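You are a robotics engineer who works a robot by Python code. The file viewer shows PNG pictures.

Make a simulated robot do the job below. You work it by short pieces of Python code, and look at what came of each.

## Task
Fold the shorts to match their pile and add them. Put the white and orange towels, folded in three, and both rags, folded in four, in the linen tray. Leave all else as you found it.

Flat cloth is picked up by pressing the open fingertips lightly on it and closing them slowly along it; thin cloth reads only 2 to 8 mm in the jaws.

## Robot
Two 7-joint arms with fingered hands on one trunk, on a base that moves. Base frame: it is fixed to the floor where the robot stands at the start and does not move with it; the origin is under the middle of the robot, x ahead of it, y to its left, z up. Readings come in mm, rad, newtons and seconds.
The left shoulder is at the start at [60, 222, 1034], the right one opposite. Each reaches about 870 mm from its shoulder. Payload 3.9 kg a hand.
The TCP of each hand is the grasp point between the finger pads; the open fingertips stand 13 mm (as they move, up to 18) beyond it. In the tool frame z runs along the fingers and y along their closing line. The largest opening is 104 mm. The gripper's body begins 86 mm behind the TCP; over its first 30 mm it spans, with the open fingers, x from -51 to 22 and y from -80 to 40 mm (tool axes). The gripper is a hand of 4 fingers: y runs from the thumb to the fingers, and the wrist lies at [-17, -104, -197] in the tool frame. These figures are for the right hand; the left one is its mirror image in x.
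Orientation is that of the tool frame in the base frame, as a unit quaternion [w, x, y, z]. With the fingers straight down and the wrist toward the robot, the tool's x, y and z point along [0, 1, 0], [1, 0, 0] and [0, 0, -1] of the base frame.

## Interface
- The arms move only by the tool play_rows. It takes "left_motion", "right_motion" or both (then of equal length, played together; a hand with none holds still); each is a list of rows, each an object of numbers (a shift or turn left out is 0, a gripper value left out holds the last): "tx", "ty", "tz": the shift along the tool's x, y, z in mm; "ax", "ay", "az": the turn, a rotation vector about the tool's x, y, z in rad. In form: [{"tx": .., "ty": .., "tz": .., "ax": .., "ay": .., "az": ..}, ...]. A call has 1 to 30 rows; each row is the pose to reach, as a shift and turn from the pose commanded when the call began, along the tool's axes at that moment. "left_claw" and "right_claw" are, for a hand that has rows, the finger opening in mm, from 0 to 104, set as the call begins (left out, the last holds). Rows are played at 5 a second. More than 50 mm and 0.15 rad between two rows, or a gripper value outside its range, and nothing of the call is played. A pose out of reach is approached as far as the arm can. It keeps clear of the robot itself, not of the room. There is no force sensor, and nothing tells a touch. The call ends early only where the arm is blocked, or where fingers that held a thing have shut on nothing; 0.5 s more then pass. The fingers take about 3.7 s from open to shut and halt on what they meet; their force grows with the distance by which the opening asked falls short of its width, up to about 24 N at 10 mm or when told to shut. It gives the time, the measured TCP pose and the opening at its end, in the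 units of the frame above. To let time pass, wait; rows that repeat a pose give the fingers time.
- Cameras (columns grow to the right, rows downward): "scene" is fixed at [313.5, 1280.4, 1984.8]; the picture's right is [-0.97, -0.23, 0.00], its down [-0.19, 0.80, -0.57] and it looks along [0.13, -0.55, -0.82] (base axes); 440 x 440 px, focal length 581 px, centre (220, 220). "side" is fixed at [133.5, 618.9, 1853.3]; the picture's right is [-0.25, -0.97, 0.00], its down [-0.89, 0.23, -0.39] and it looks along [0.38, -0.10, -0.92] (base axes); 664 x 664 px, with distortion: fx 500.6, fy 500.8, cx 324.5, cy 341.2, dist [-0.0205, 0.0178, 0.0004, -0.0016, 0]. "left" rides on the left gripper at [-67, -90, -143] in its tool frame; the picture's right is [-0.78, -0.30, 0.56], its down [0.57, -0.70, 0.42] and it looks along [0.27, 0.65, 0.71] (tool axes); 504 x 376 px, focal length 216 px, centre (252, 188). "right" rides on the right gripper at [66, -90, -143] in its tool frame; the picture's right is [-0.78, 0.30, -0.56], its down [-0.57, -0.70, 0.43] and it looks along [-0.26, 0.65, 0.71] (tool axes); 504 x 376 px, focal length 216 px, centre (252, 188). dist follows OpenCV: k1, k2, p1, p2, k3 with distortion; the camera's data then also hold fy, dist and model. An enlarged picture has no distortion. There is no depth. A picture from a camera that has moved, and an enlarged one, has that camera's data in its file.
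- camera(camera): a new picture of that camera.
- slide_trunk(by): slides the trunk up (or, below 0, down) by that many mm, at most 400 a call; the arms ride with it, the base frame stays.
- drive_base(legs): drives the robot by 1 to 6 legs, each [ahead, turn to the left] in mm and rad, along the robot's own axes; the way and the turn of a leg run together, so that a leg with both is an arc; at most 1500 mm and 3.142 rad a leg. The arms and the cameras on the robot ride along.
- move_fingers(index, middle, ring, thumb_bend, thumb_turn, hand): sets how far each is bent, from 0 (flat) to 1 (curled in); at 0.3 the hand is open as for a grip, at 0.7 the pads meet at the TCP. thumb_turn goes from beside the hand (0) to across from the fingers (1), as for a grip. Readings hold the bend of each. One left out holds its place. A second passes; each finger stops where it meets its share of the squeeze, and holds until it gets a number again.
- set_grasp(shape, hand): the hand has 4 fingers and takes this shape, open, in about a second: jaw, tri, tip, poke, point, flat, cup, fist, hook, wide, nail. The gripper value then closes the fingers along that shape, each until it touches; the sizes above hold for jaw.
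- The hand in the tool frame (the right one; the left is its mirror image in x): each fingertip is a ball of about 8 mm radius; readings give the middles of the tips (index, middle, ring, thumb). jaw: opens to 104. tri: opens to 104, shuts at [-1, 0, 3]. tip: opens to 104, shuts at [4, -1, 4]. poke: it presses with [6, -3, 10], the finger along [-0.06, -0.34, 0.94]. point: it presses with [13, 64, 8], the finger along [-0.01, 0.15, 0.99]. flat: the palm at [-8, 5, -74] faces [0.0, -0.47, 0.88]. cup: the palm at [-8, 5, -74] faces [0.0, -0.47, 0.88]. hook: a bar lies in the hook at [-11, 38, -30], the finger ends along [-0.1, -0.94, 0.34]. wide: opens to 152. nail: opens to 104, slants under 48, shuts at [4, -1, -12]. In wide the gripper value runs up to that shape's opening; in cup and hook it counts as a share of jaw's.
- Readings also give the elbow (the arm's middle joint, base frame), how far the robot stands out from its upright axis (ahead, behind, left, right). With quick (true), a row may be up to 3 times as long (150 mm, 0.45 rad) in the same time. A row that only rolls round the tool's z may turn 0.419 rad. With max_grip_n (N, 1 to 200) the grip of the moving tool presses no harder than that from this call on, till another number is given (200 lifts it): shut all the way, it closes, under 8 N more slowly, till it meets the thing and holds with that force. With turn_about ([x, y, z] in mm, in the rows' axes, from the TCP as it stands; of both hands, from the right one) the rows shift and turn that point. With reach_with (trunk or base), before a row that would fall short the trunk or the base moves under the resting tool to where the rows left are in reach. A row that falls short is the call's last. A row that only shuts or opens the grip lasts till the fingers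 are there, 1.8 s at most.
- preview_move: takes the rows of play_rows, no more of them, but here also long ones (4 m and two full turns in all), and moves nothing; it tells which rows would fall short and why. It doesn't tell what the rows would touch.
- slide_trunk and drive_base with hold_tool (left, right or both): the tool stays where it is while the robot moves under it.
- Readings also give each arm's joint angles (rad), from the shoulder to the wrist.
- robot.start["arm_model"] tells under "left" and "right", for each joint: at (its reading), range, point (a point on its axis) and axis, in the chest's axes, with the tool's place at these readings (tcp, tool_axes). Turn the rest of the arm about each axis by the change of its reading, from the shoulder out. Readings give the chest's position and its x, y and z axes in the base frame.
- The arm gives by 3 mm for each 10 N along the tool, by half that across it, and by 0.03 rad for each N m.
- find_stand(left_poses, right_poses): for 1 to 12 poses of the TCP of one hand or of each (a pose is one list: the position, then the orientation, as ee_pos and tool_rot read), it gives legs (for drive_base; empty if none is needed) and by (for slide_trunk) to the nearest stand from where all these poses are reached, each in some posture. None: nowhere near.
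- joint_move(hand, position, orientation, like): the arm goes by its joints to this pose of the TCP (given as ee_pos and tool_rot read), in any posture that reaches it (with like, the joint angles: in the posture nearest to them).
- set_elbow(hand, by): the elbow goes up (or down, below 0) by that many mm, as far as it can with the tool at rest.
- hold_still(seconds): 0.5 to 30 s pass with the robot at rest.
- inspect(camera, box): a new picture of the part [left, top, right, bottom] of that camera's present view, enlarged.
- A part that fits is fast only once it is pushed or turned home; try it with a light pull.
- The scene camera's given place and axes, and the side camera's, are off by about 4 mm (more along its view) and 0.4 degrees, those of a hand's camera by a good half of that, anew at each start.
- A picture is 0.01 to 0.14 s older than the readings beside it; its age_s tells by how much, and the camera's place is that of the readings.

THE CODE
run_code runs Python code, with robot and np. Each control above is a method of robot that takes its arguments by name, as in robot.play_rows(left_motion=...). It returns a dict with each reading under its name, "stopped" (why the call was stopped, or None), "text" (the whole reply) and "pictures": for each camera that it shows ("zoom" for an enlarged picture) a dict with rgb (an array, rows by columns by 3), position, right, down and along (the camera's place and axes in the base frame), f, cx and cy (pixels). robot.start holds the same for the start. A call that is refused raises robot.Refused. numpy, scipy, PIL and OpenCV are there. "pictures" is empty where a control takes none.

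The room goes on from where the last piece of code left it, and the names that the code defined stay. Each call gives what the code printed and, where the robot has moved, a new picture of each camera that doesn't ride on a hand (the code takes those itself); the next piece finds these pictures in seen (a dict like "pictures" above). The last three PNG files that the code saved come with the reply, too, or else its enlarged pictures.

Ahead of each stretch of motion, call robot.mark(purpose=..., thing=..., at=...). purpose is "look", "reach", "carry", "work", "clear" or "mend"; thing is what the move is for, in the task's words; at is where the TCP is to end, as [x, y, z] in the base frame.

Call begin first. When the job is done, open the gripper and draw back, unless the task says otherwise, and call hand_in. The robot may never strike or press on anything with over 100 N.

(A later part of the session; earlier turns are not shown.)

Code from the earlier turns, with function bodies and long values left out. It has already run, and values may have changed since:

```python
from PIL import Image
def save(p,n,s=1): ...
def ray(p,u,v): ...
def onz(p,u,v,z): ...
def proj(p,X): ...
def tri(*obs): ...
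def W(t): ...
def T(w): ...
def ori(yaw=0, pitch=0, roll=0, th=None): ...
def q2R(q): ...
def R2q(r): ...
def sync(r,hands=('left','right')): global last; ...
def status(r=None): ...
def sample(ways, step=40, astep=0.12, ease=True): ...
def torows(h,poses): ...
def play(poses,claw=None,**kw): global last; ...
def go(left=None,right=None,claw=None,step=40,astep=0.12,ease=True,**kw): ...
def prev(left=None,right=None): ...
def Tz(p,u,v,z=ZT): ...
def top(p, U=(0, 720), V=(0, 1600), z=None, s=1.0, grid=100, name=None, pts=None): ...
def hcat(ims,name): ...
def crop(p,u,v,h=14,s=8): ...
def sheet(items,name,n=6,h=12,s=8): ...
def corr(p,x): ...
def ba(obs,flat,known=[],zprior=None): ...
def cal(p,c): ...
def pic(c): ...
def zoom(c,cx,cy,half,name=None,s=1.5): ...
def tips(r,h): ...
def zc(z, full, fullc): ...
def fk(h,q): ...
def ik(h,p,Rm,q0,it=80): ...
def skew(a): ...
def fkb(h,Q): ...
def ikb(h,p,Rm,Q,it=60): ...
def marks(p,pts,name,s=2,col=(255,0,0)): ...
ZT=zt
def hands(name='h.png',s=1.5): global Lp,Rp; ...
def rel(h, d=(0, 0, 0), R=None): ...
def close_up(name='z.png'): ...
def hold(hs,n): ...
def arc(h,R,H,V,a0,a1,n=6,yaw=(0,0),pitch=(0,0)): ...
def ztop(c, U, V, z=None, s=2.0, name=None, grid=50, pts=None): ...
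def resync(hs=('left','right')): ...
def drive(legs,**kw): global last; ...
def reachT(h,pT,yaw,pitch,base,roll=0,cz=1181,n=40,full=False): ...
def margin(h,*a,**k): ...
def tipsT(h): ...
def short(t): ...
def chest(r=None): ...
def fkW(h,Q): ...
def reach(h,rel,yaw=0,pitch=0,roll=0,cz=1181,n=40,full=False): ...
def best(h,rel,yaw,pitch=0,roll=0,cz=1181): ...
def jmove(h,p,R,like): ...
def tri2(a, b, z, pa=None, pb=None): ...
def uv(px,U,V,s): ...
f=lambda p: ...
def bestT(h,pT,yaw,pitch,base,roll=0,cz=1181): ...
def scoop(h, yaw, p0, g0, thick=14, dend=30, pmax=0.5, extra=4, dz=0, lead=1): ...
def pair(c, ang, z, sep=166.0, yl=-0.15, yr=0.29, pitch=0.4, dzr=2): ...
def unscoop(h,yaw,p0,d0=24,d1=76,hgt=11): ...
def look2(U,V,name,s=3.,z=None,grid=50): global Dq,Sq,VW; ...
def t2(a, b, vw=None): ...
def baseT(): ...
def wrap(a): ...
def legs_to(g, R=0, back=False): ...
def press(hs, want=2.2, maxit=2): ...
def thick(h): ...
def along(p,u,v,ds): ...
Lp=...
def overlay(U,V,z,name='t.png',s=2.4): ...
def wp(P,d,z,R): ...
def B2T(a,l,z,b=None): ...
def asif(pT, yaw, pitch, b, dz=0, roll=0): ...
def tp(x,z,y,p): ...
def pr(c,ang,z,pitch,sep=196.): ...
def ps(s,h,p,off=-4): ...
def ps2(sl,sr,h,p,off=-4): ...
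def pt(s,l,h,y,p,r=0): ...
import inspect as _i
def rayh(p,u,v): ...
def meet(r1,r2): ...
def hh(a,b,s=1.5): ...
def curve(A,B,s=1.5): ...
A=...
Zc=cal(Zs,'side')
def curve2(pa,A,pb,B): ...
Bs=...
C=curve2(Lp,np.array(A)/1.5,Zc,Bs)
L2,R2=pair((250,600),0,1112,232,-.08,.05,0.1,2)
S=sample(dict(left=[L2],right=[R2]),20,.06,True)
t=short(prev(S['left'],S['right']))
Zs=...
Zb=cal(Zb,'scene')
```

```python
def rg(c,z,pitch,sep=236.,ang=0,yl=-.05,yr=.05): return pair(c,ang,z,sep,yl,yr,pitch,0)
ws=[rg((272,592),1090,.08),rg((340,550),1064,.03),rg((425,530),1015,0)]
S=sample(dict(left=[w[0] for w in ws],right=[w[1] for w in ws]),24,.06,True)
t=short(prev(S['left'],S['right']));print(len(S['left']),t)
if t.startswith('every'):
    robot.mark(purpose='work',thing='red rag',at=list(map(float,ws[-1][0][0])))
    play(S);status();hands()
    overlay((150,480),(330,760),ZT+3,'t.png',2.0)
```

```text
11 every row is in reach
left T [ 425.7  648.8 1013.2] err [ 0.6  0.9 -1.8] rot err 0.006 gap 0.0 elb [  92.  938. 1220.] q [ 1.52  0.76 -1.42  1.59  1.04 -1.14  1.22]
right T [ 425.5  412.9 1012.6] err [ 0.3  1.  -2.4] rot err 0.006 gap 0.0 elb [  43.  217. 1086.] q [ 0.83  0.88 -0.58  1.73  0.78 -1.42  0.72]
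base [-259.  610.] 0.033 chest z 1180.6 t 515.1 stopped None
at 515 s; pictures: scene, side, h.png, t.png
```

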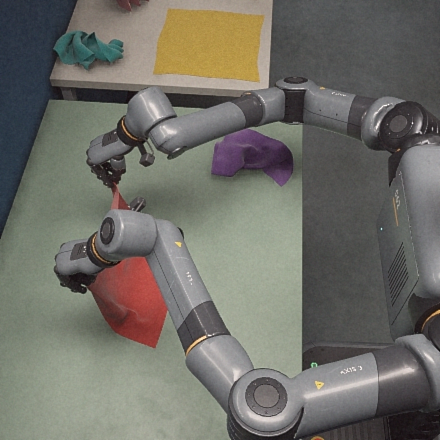

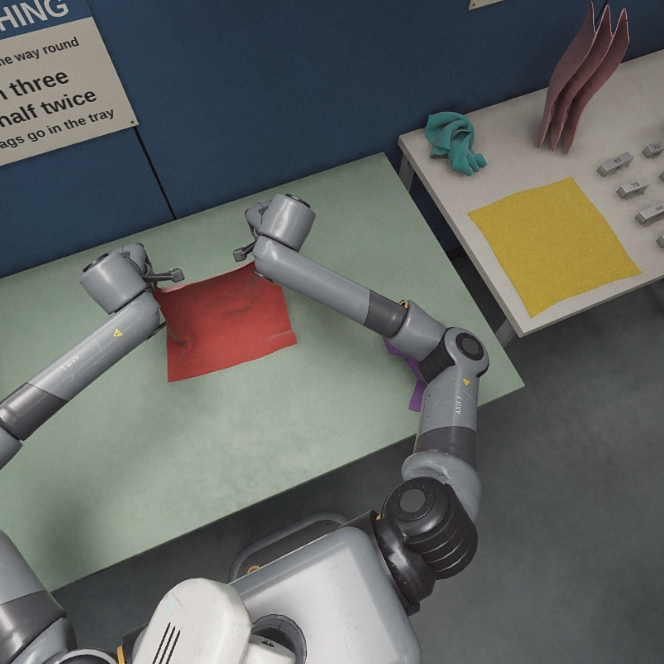

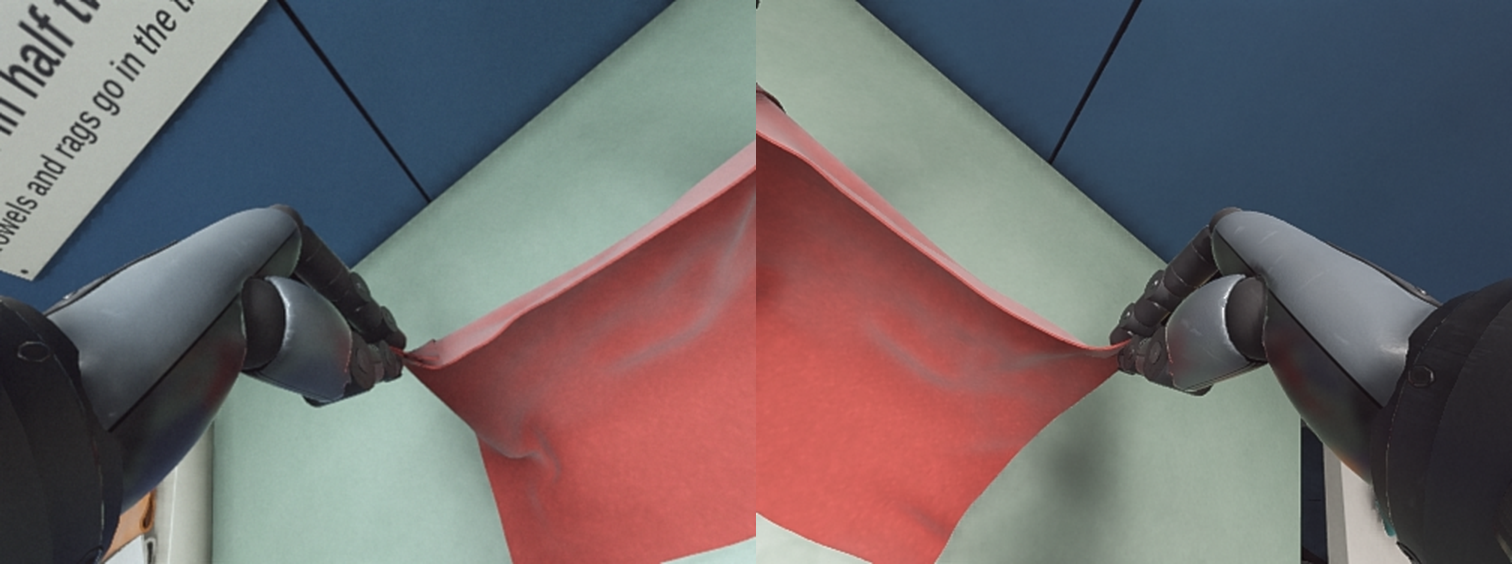

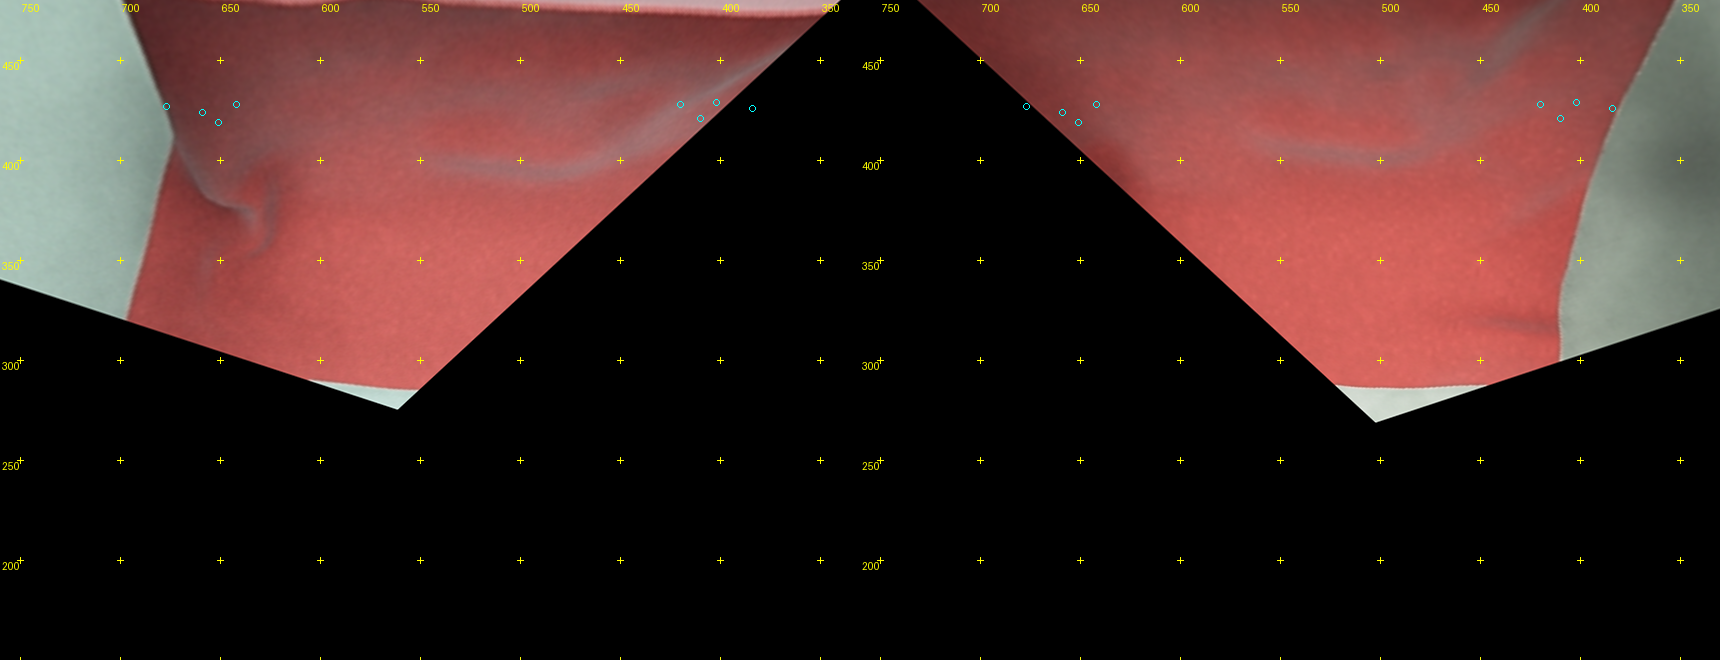

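```python
look2((230,520),(350,760),'l.png',s=2.2,z=ZT+3)
zoom('scene',120,300,55,'a.png',2);
```

```text
at 515 s; pictures: l.png, a.png
```

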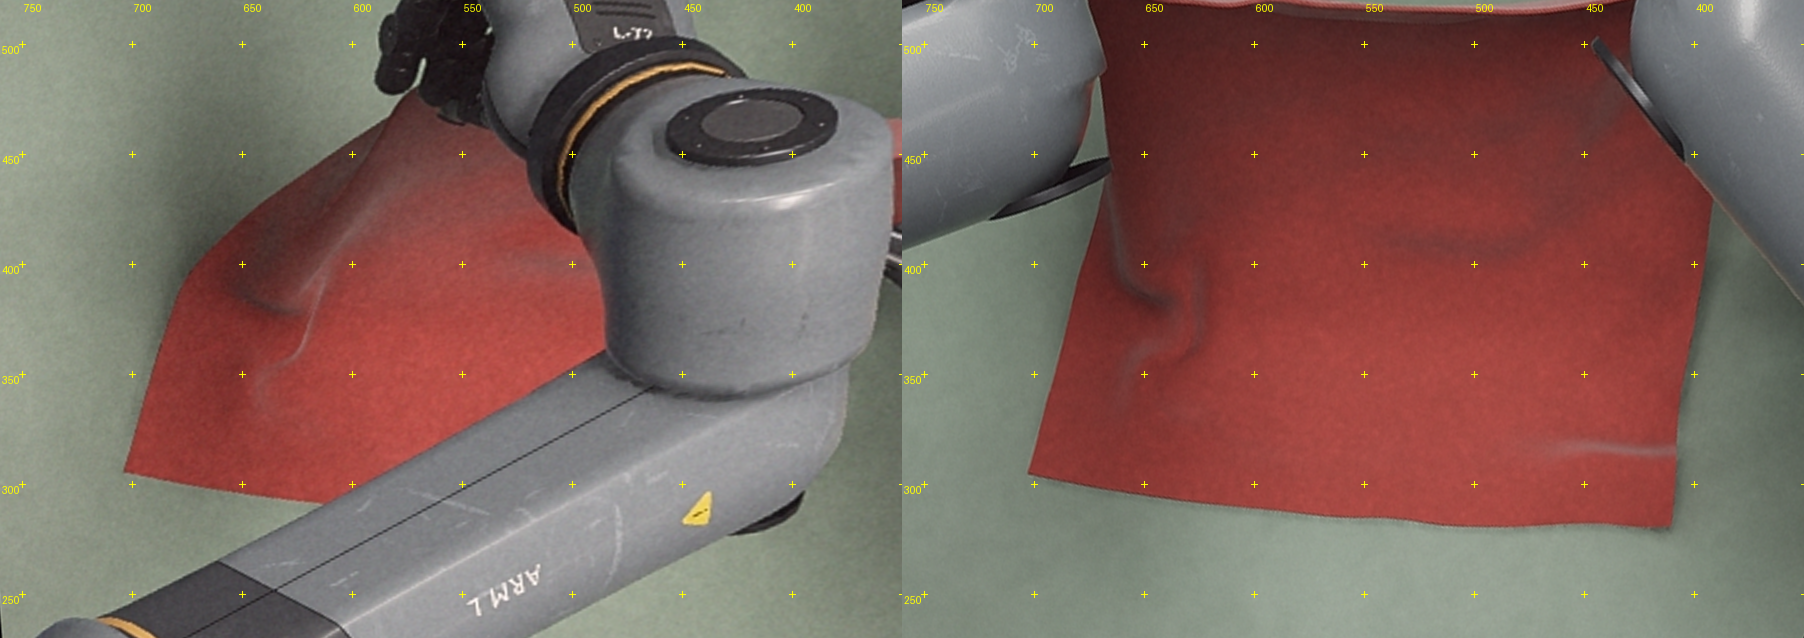

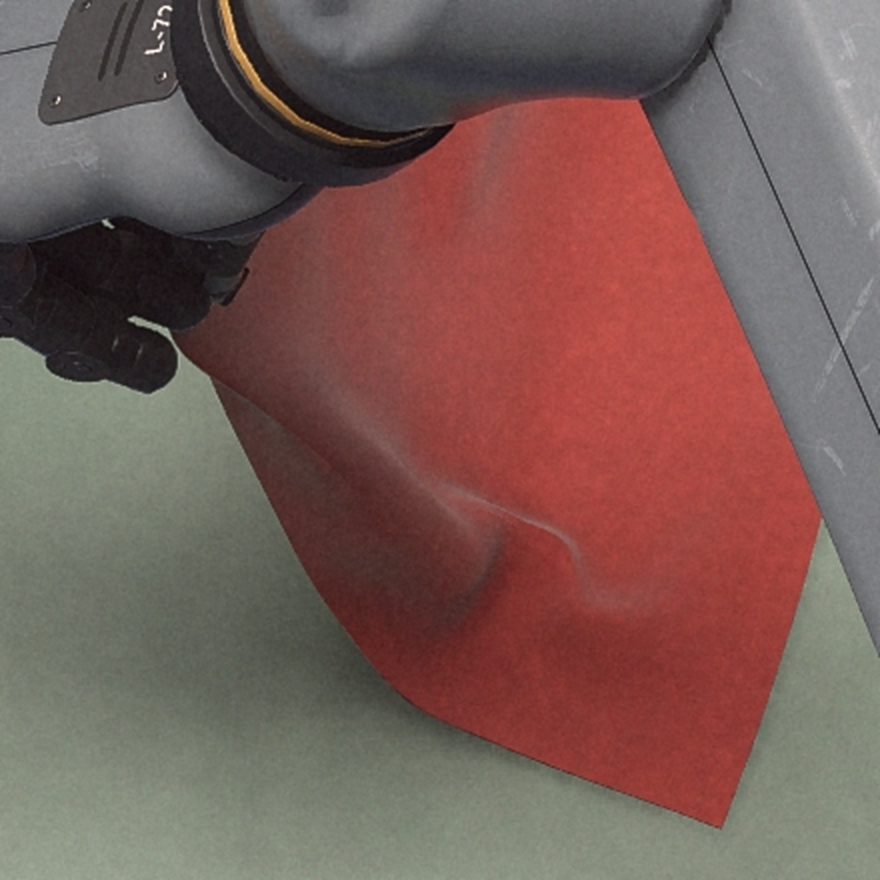

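```python
E0=np.array([289.,557.]);an=-.085;dr=np.array([np.cos(an),np.sin(an)]);nr=np.array([-dr[1],dr[0]])
def rs(s,l,h,pitch,sep=240.,yl=-.05,yr=.05): return pair(E0+dr*s+nr*l,an,ZT+h,sep,yl,yr,pitch,0)
ws=[rs(172,-12,143,0.03,238),rs(165,-11,118,.1,238),rs(110,-10,78,.27,240),rs(55,-9,45,.38,240)]
S=sample(dict(left=[w[0] for w in ws],right=[w[1] for w in ws]),20,.06,True)
t=short(prev(S['left'],S['right']));print(len(S['left']),t)
if t.startswith('every'):
    robot.mark(purpose='work',thing='red rag',at=list(map(float,ws[-1][0][0])))
    play(S);status();hands()
    overlay((230,500),(350,760),ZT+3,'t.png',2.2)
    look2((230,520),(350,760),'l.png',s=2.2,z=ZT+3)
```

```text
13 every row is in reach
left T [353.4 663.2 865.6] err [ 0.2  0.3 -1.7] rot err 0.007 gap 0.0 elb [  41. 1003. 1108.] q [ 1.06  0.87 -1.57  1.86 -0.03 -1.    1.76]
right T [332.2 424.6 866.1] err [-0.8  0.7 -1.2] rot err 0.006 gap 0.0 elb [-97. 183. 992.] q [ 0.2   0.88 -0.7   2.04 -0.15 -1.01  1.22]
base [-259.  610.] 0.033 chest z 1181.0 t 518.3 stopped None
at 518 s; pictures: scene, side, h.png, t.png, l.png
```

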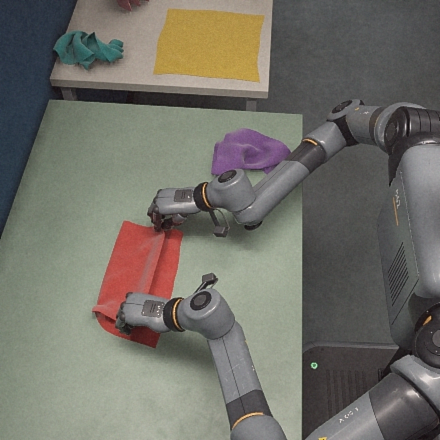

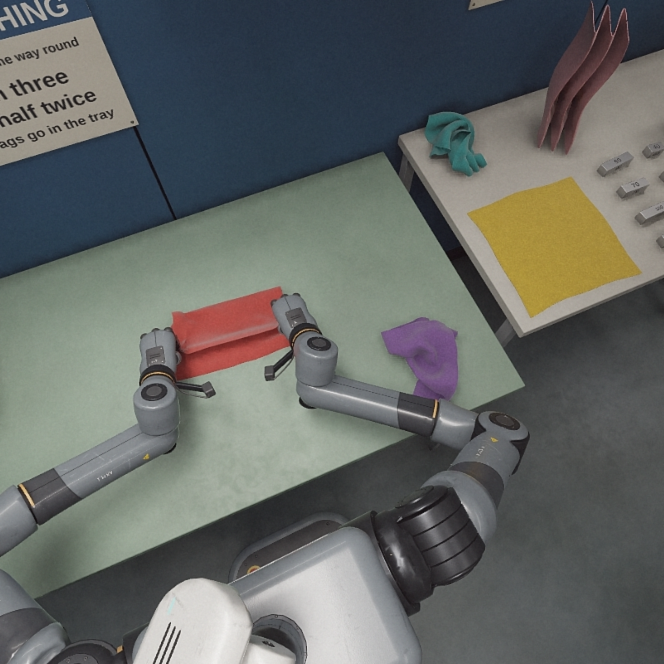

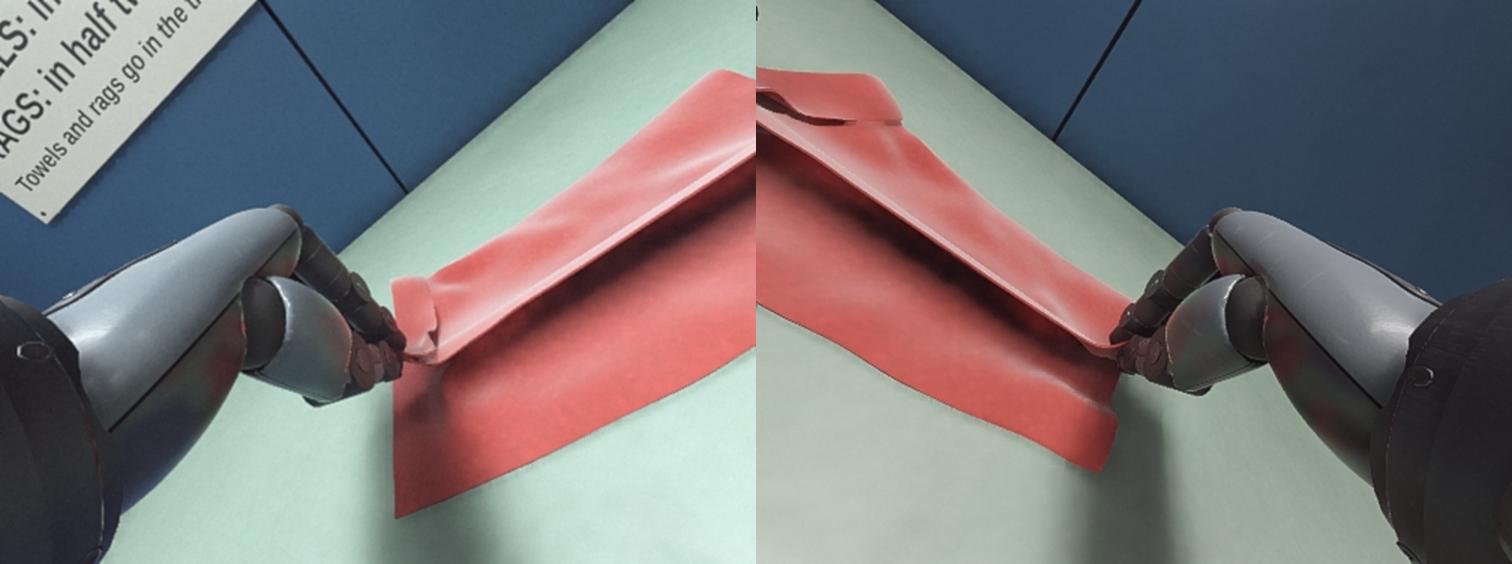

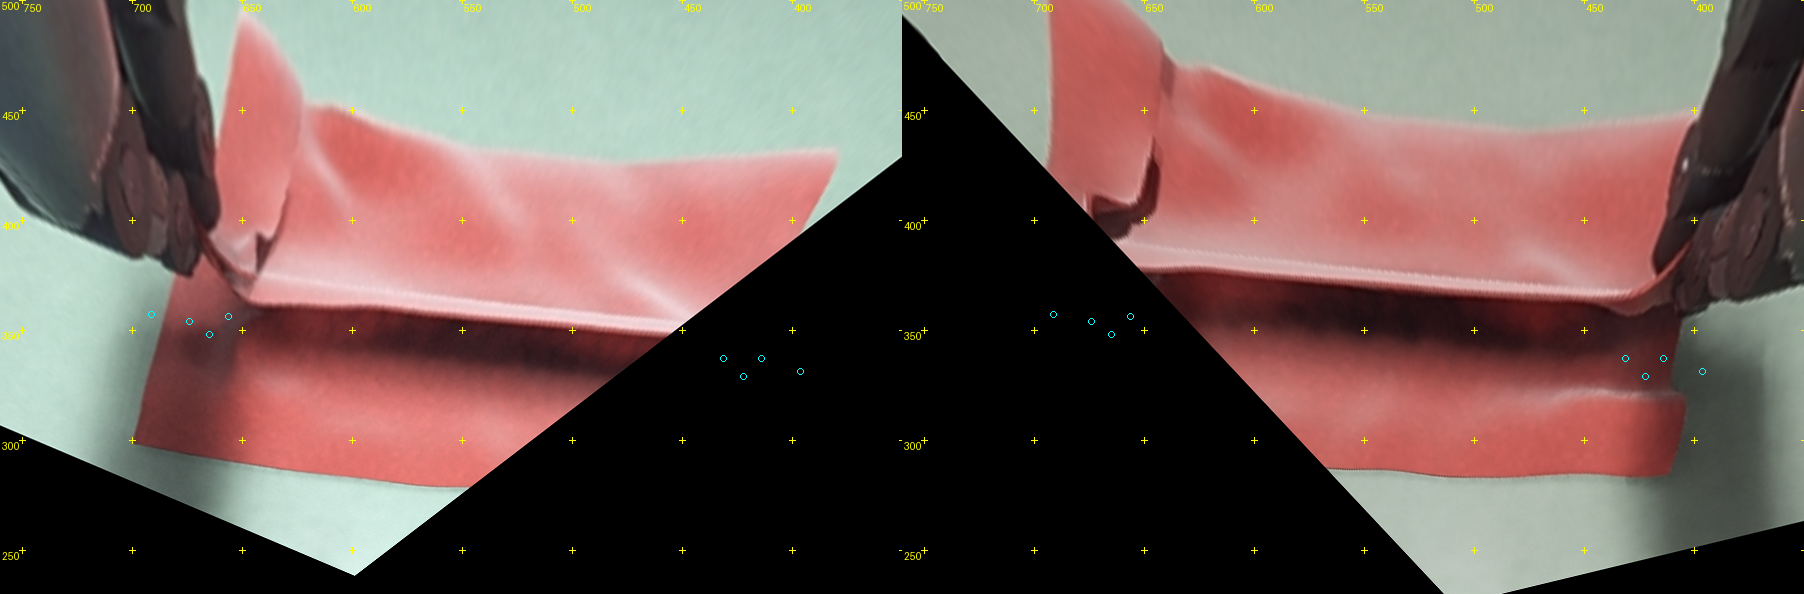

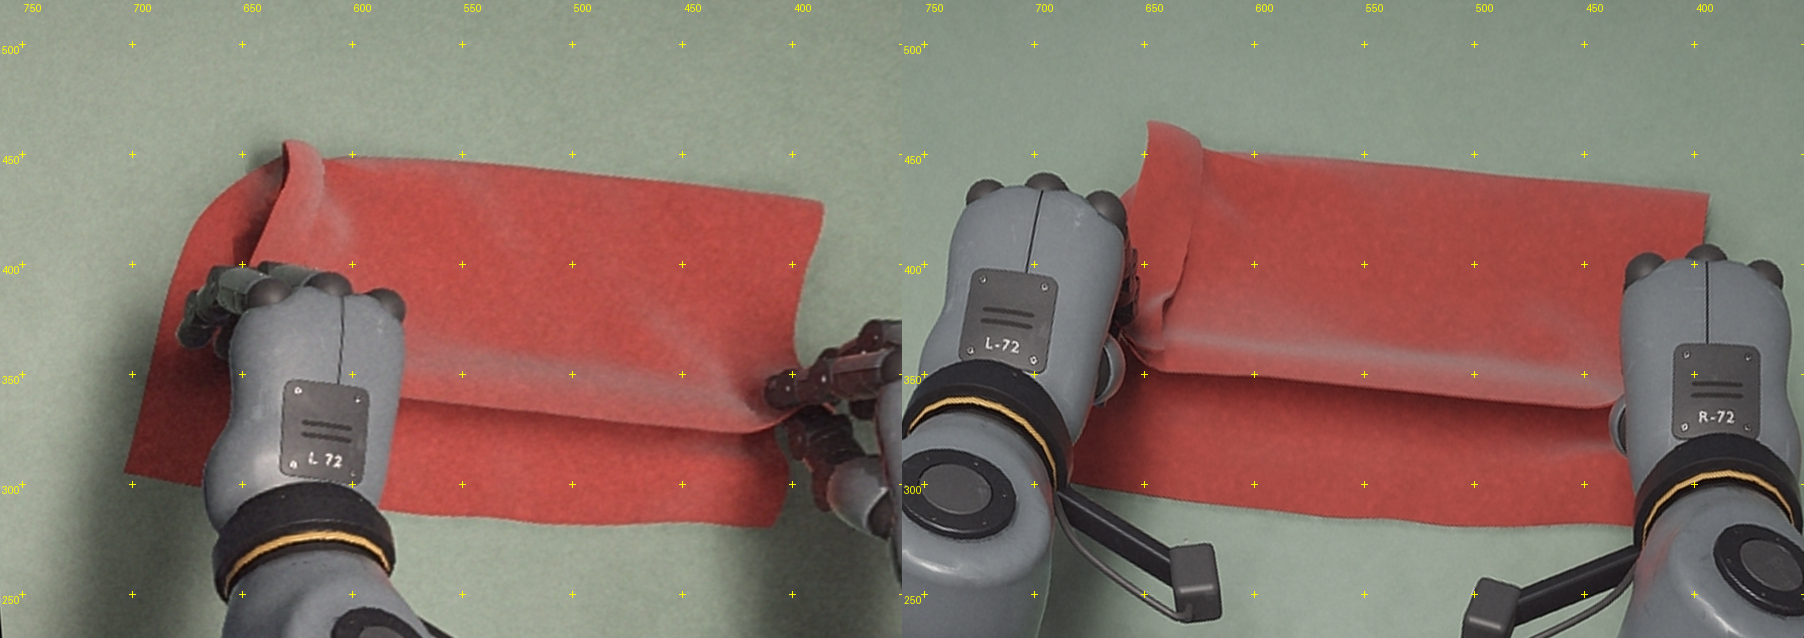

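```python
ws=[rs(30,-8,35,.4,241),rs(15,-8,30,.4,241)]
S=sample(dict(left=[w[0] for w in ws],right=[w[1] for w in ws]),12,.06,True)
t=short(prev(S['left'],S['right']));print(len(S['left']),t)
if t.startswith('every'):
    play(S)
    robot.mark(purpose='clear',thing='red rag',at=list(map(float,rs(-10,-8,110,.3,260)[0][0])))
    ws=[rs(15-i*1.0,-8,30+i*.6,.4,241) for i in range(1,8)]
    play(dict(left=[w[0] for w in ws],right=[w[1] for w in ws]),claw=dict(left=46,right=46))
    ws=[rs(-10,-8,50,.4,245),rs(-20,-8,120,.3,270)]
    go([w[0] for w in ws],[w[1] for w in ws],step=25)
    status();hands()
    overlay((230,500),(350,760),ZT+5,'t.png',2.2)
    look2((230,520),(350,760),'l.png',s=2.2,z=ZT+5)
```

```text
5 every row is in reach
left T [280.6 685.5 940.6] err [ 0.7  0.4 -1.7] rot err 0.009 gap 44.9 elb [  13. 1049. 1158.] q [ 1.12  1.11 -1.5   2.28  0.19 -1.16  1.66]
right T [255.9 416.3 941. ] err [-1.  -0.1 -1.3] rot err 0.007 gap 45.8 elb [-124.  146. 1033.] q [ 0.09  1.07 -0.55  2.43  0.08 -1.25  1.18]
base [-259.  610.] 0.033 chest z 1181.0 t 523.3 stopped None
at 523 s; pictures: scene, side, h.png, t.png, l.png
```

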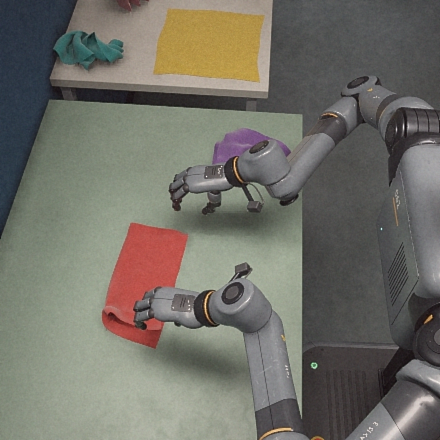

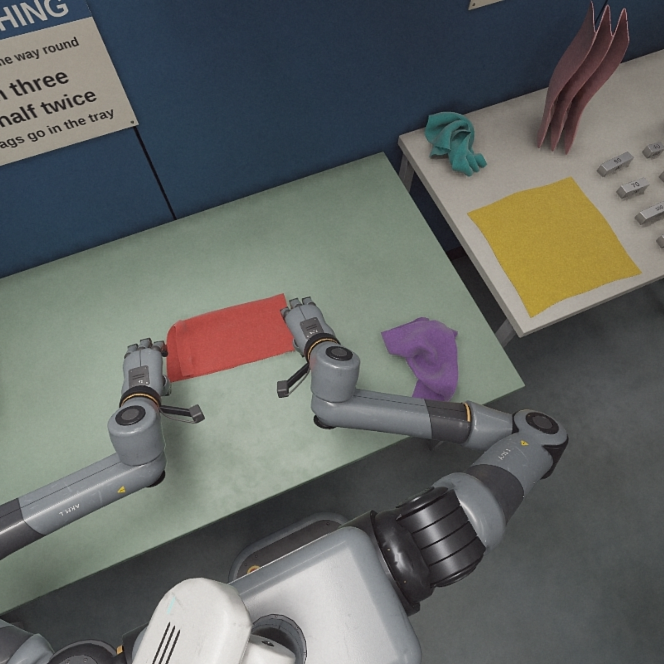

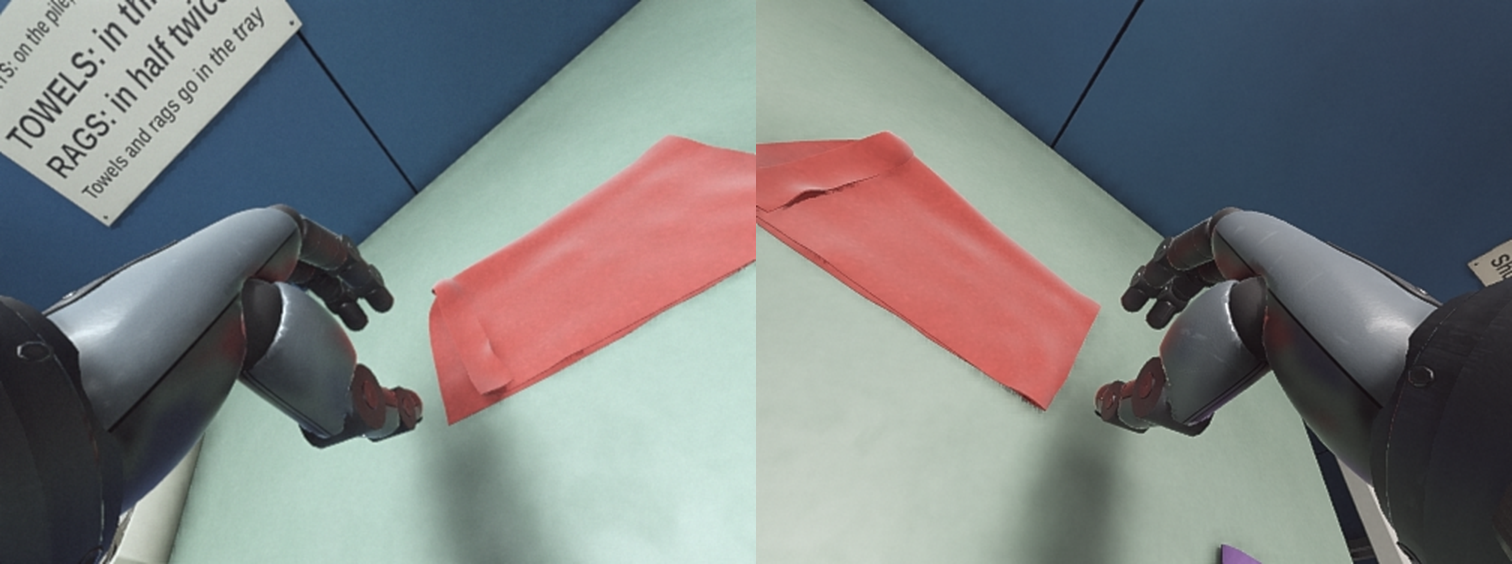

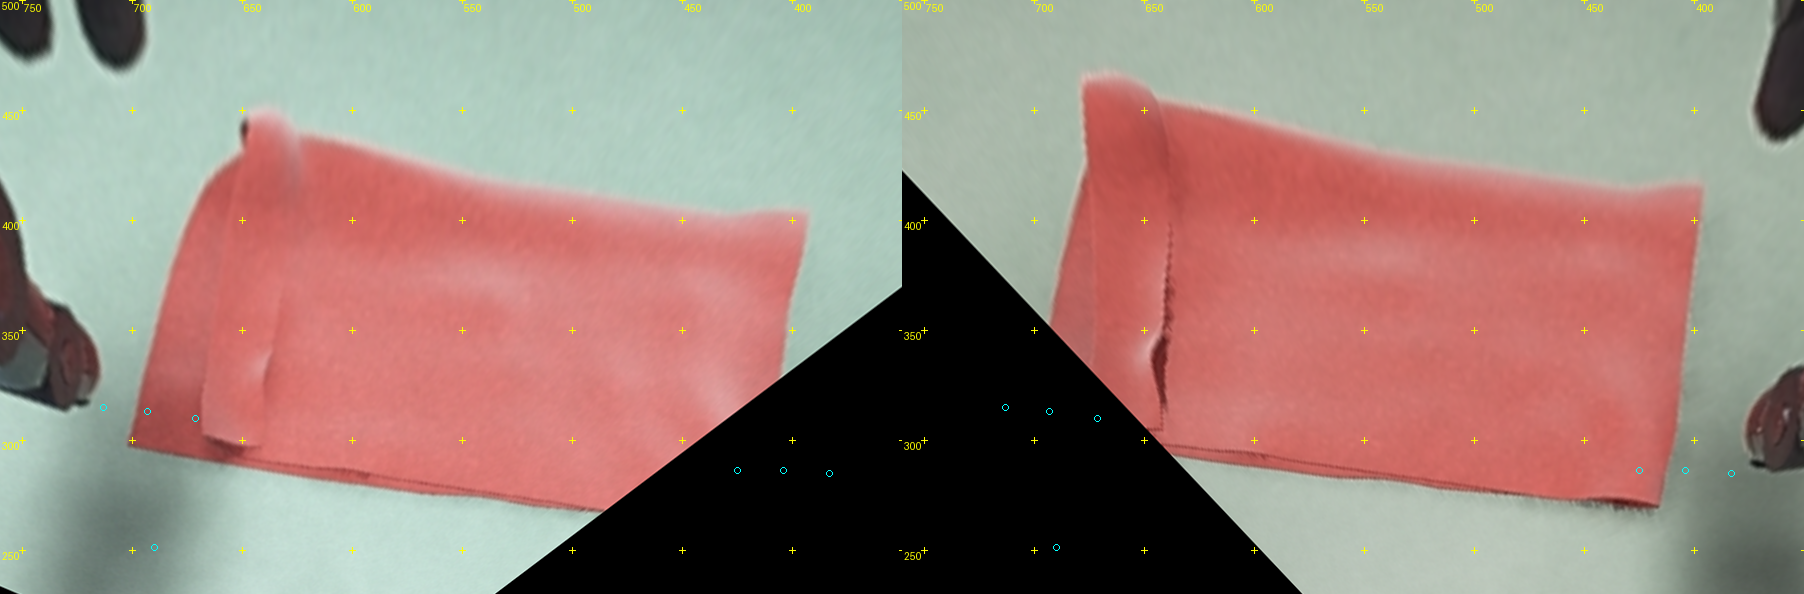

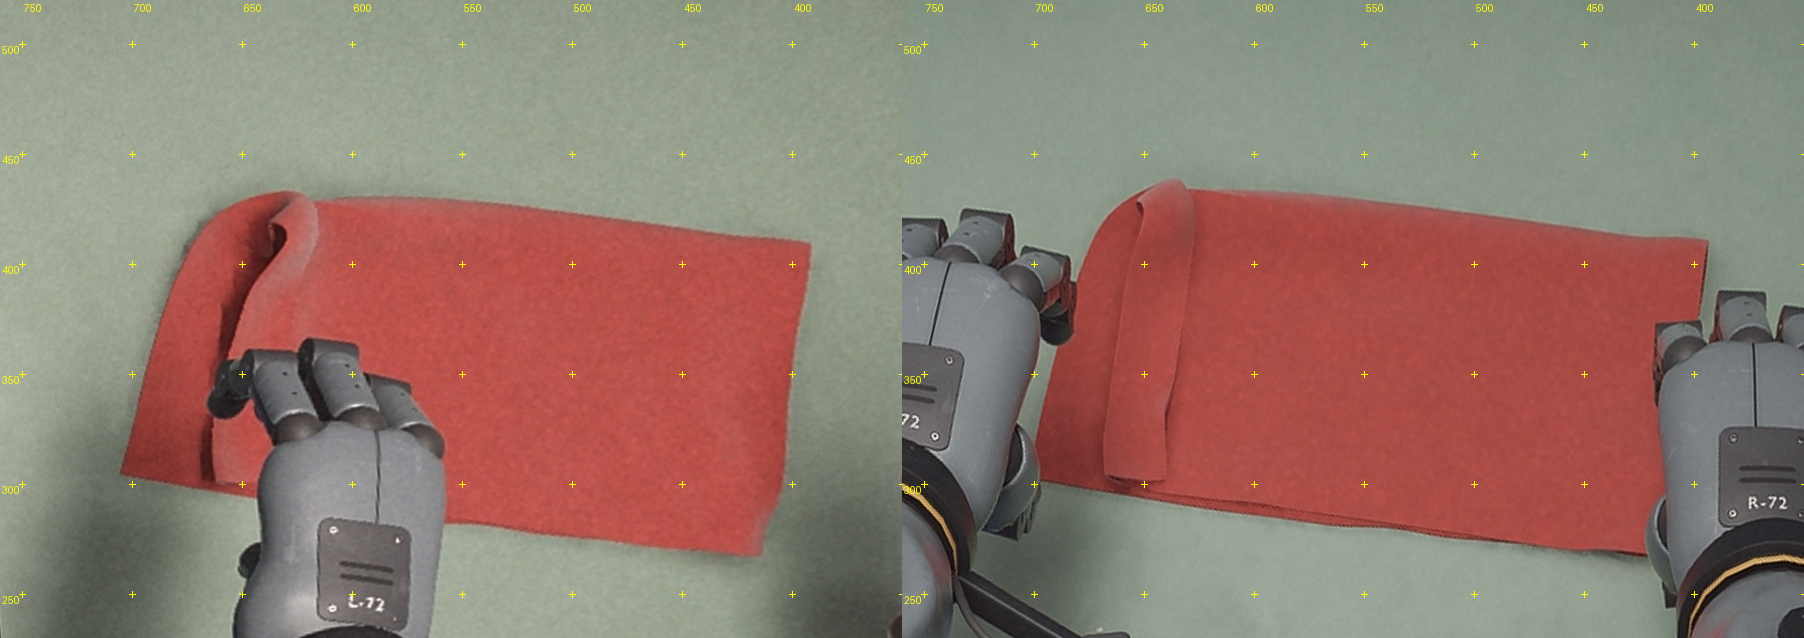

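```python
a=zoom('left',315,225,55);b=zoom('right',55,120,55)
hcat([Image.fromarray(p['rgb']).resize((1008,752),Image.LANCZOS) for p in(a,b)],'z.png')
look2((280,460),(600,730),'l.png',s=6,z=ZT+8,grid=20)
```

```text
at 523 s; pictures: l.png
```

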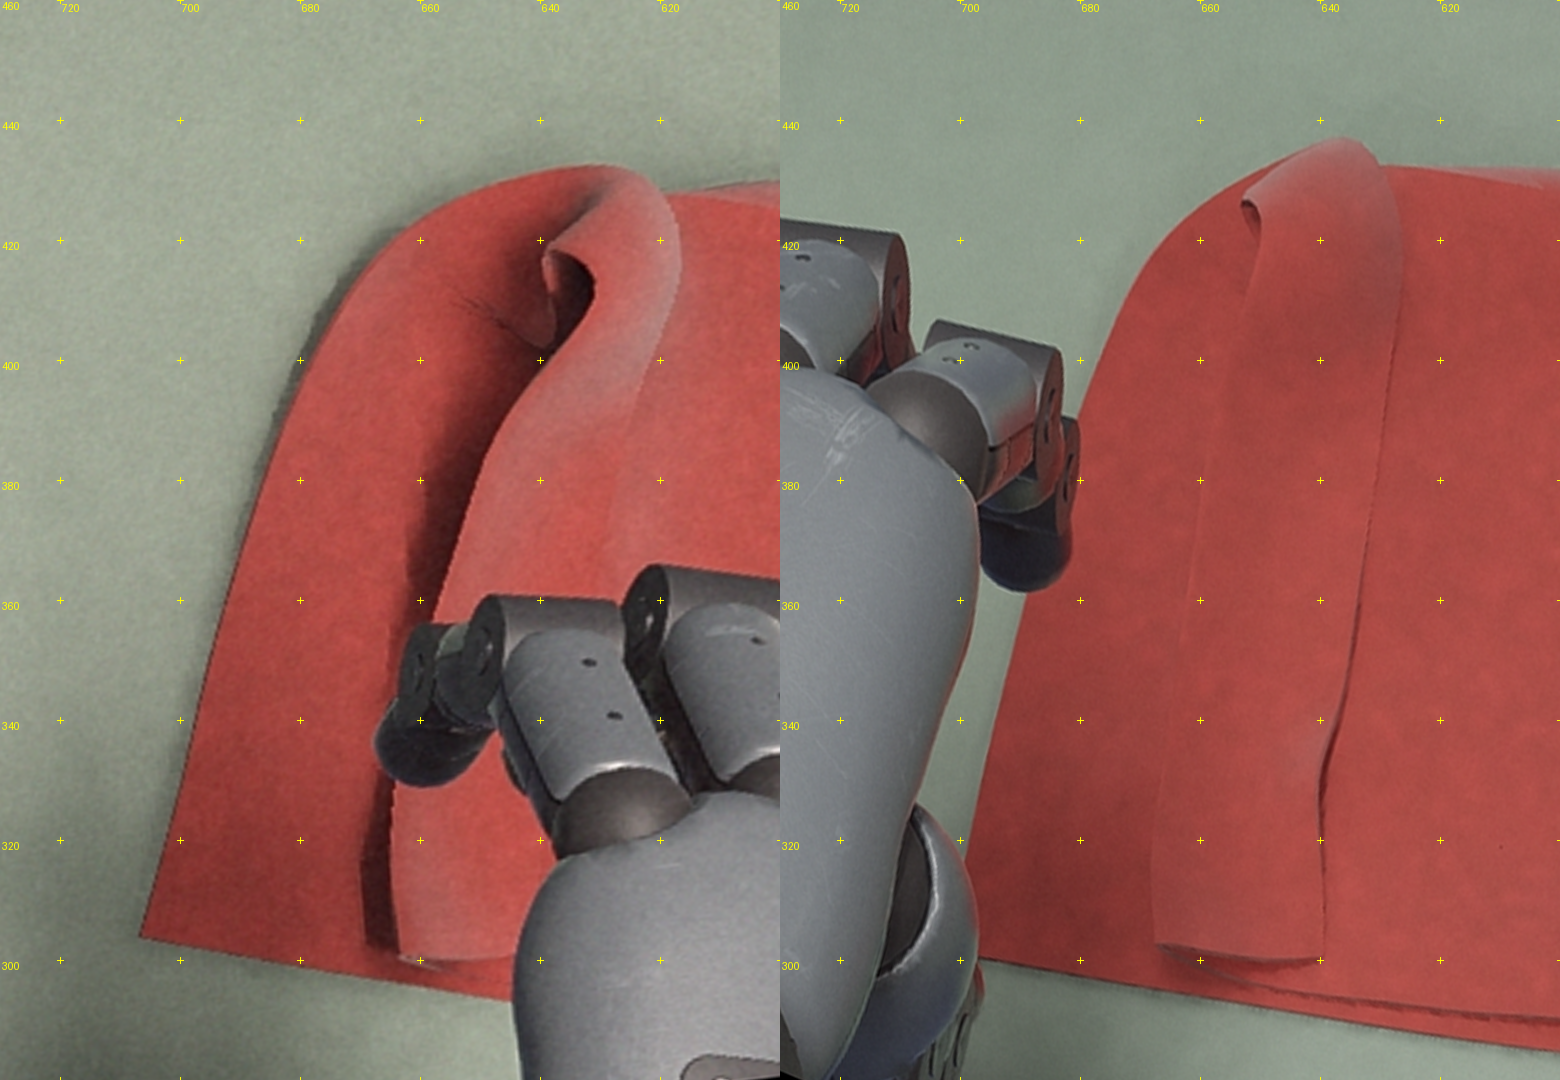

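View z.png

```text
The path z.png is not an absolute path, it should start with `/`. Maybe you meant /z.png?
```

```python
a=zoom('left',315,225,55);b=zoom('right',55,120,55)
hcat([Image.fromarray(p['rgb']).resize((1008,752),Image.LANCZOS) for p in(a,b)],'z2.png')
for n,A_,B_ in [('fold near',(400,955),(1155,945)),('fold apex',(545,255),(1243,203)),('edge at crease',(665,195),(1378,165)),('lower corner',(140,936),(965,940))]:
    print(n,t2(A_,B_))
```

```text
fold near (array([299.7, 666.5, 837.2]), 0.2)
fold apex (array([411.8, 650. , 855. ]), 0.6)
edge at crease (array([422.3, 628.3, 849.1]), 0.4)
lower corner (array([306.8, 701.6, 819. ]), 1.4)
at 523 s; pictures: none, as the robot has not moved
```

```python
import os;print(os.getcwd())
hcat([Image.fromarray(p['rgb']).resize((1008,752),Image.LANCZOS) for p in(a,b)],'z3.png')
```

```text
/workdir/runs/start0
at 523 s; pictures: none, as the robot has not moved
```

View /workdir/runs/start0/z3.png

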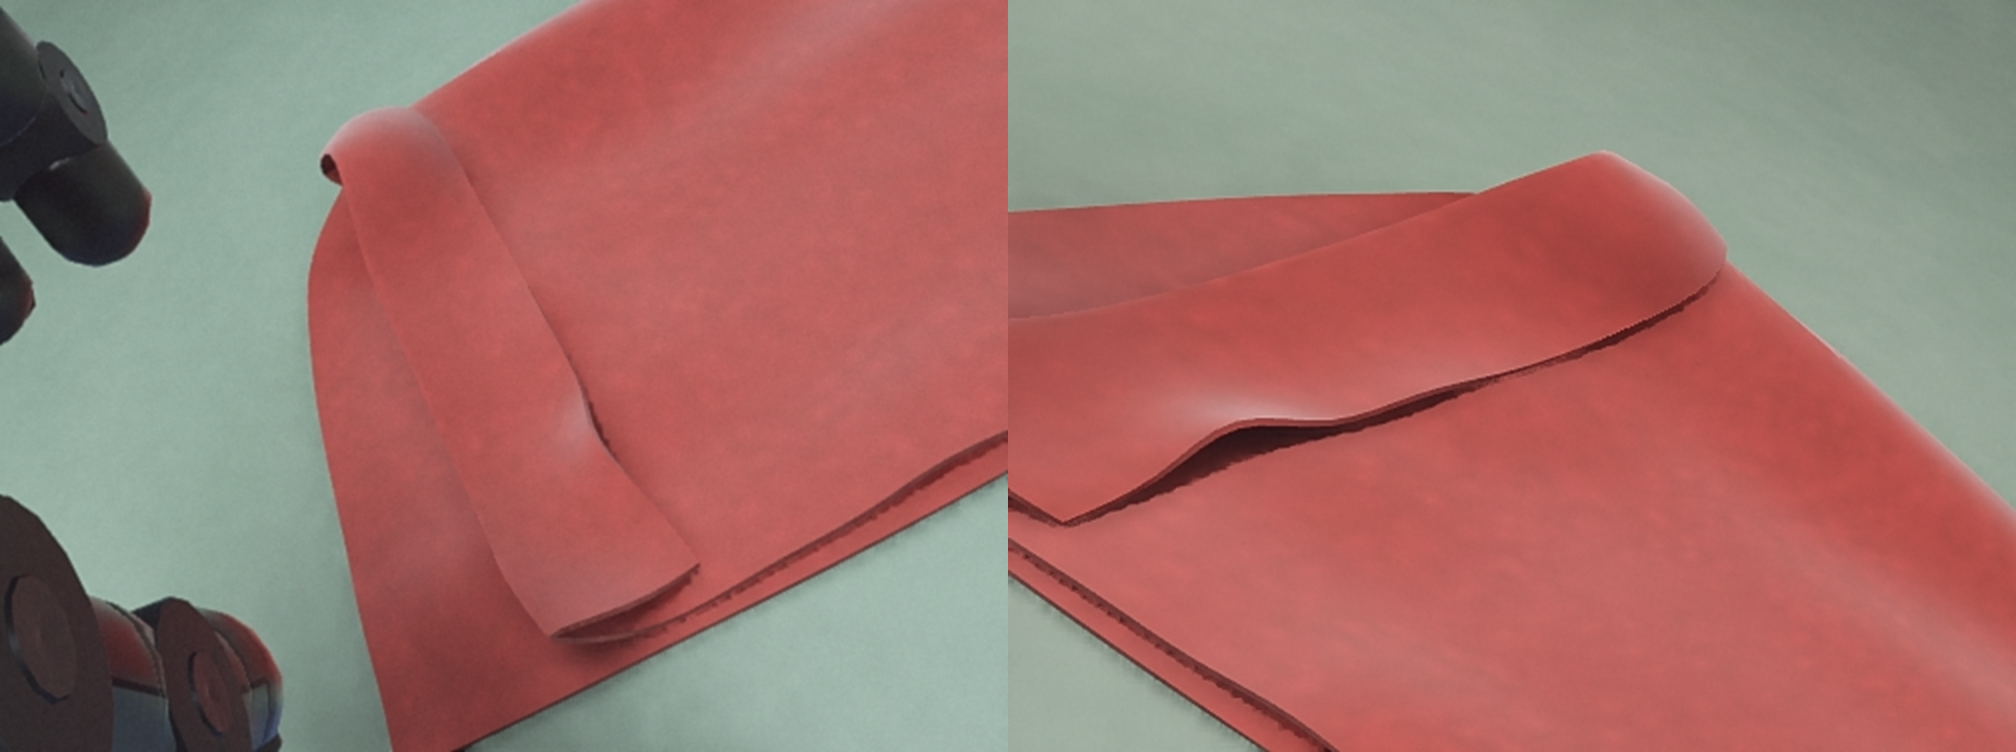

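```python
ya=-.115;dr=np.array([np.cos(ya),np.sin(ya)]);nr=np.array([-dr[1],dr[0]])
E0=np.array([287.,592.])
Lh=pt(21,0,45,ya,.03)
Rh=(W([335,365,1000]),ori(1.2,.05))
S=sample(dict(left=[(W([300,620,920]),ori(ya,.12)),Lh],right=[(W([300,380,985]),ori(.65,.15)),Rh]),35,.12,True)
print(len(S['left']),short(prev(S['left'],S['right'])))
print(short(prev(None,[Rh,(W([340,420,838]),ori(1.45,.03)),(W([355,560,930]),ori(1.45,-.1)),(W([368,680,860]),ori(1.45,-.38))])))
print(short(prev([Lh,pt(21,0,10,ya,.03),pt(70,0,100,ya,.03),pt(140,0,125,ya,0)],None)))
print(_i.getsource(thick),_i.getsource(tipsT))
```

```text
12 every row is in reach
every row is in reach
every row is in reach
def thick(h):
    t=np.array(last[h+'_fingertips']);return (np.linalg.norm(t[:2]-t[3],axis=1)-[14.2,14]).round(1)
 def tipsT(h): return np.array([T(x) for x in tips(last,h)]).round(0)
at 523 s; pictures: scene, side
```

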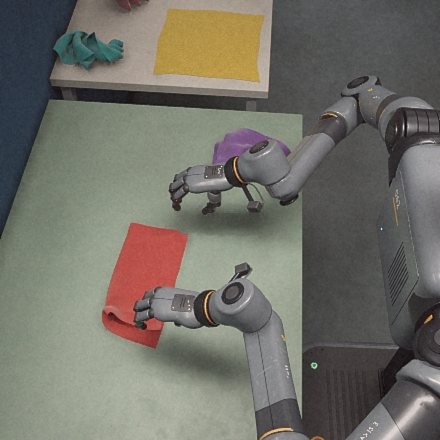

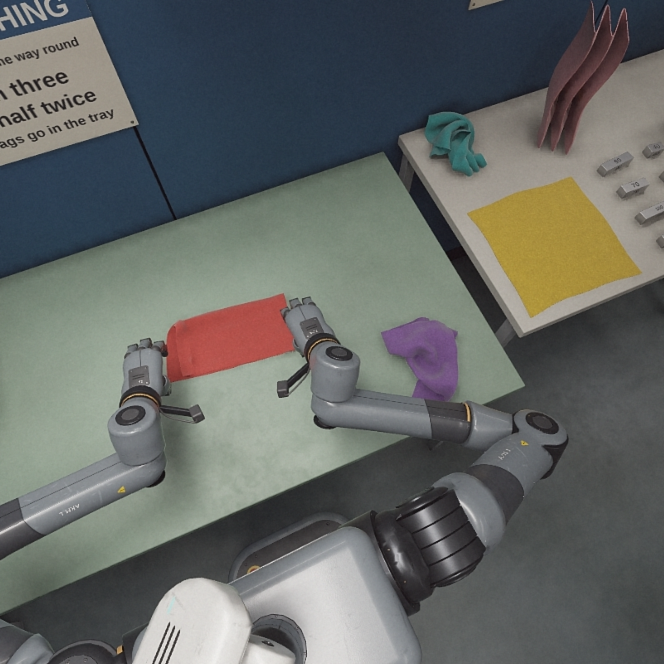

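```python
robot.mark(purpose='mend',thing='red rag',at=list(map(float,pt(21,0,12,ya,.03)[0])))
S=sample(dict(left=[(W([300,620,920]),ori(ya,.12)),pt(21,0,30,ya,.03)],right=[(W([300,380,985]),ori(.65,.15)),Rh]),35,.12,True)
play(S);status();print(tipsT('left'));hands()
overlay((250,450),(530,730),ZT+4,'t.png',4)
```

```text
left T [309.  590.1 850.6] err [ 1.   0.7 -1.7] rot err 0.009 gap 44.9 elb [  81.  941. 1118.] q [ 1.2   0.66 -1.54  1.83  0.51 -1.17  1.58]
right T [334.6 366.  998.6] err [-0.5  1.  -1.4] rot err 0.004 gap 45.8 elb [ -21.  147. 1128.] q [ 0.68  1.21 -0.42  1.74  1.8  -1.28 -0.65]
base [-259.  610.] 0.033 chest z 1181.0 t 526.2 stopped None
[[339. 577. 848.]
 [341. 598. 847.]
 [344. 618. 851.]
 [277. 594. 847.]]
at 526 s; pictures: scene, side, h.png, t.png
```

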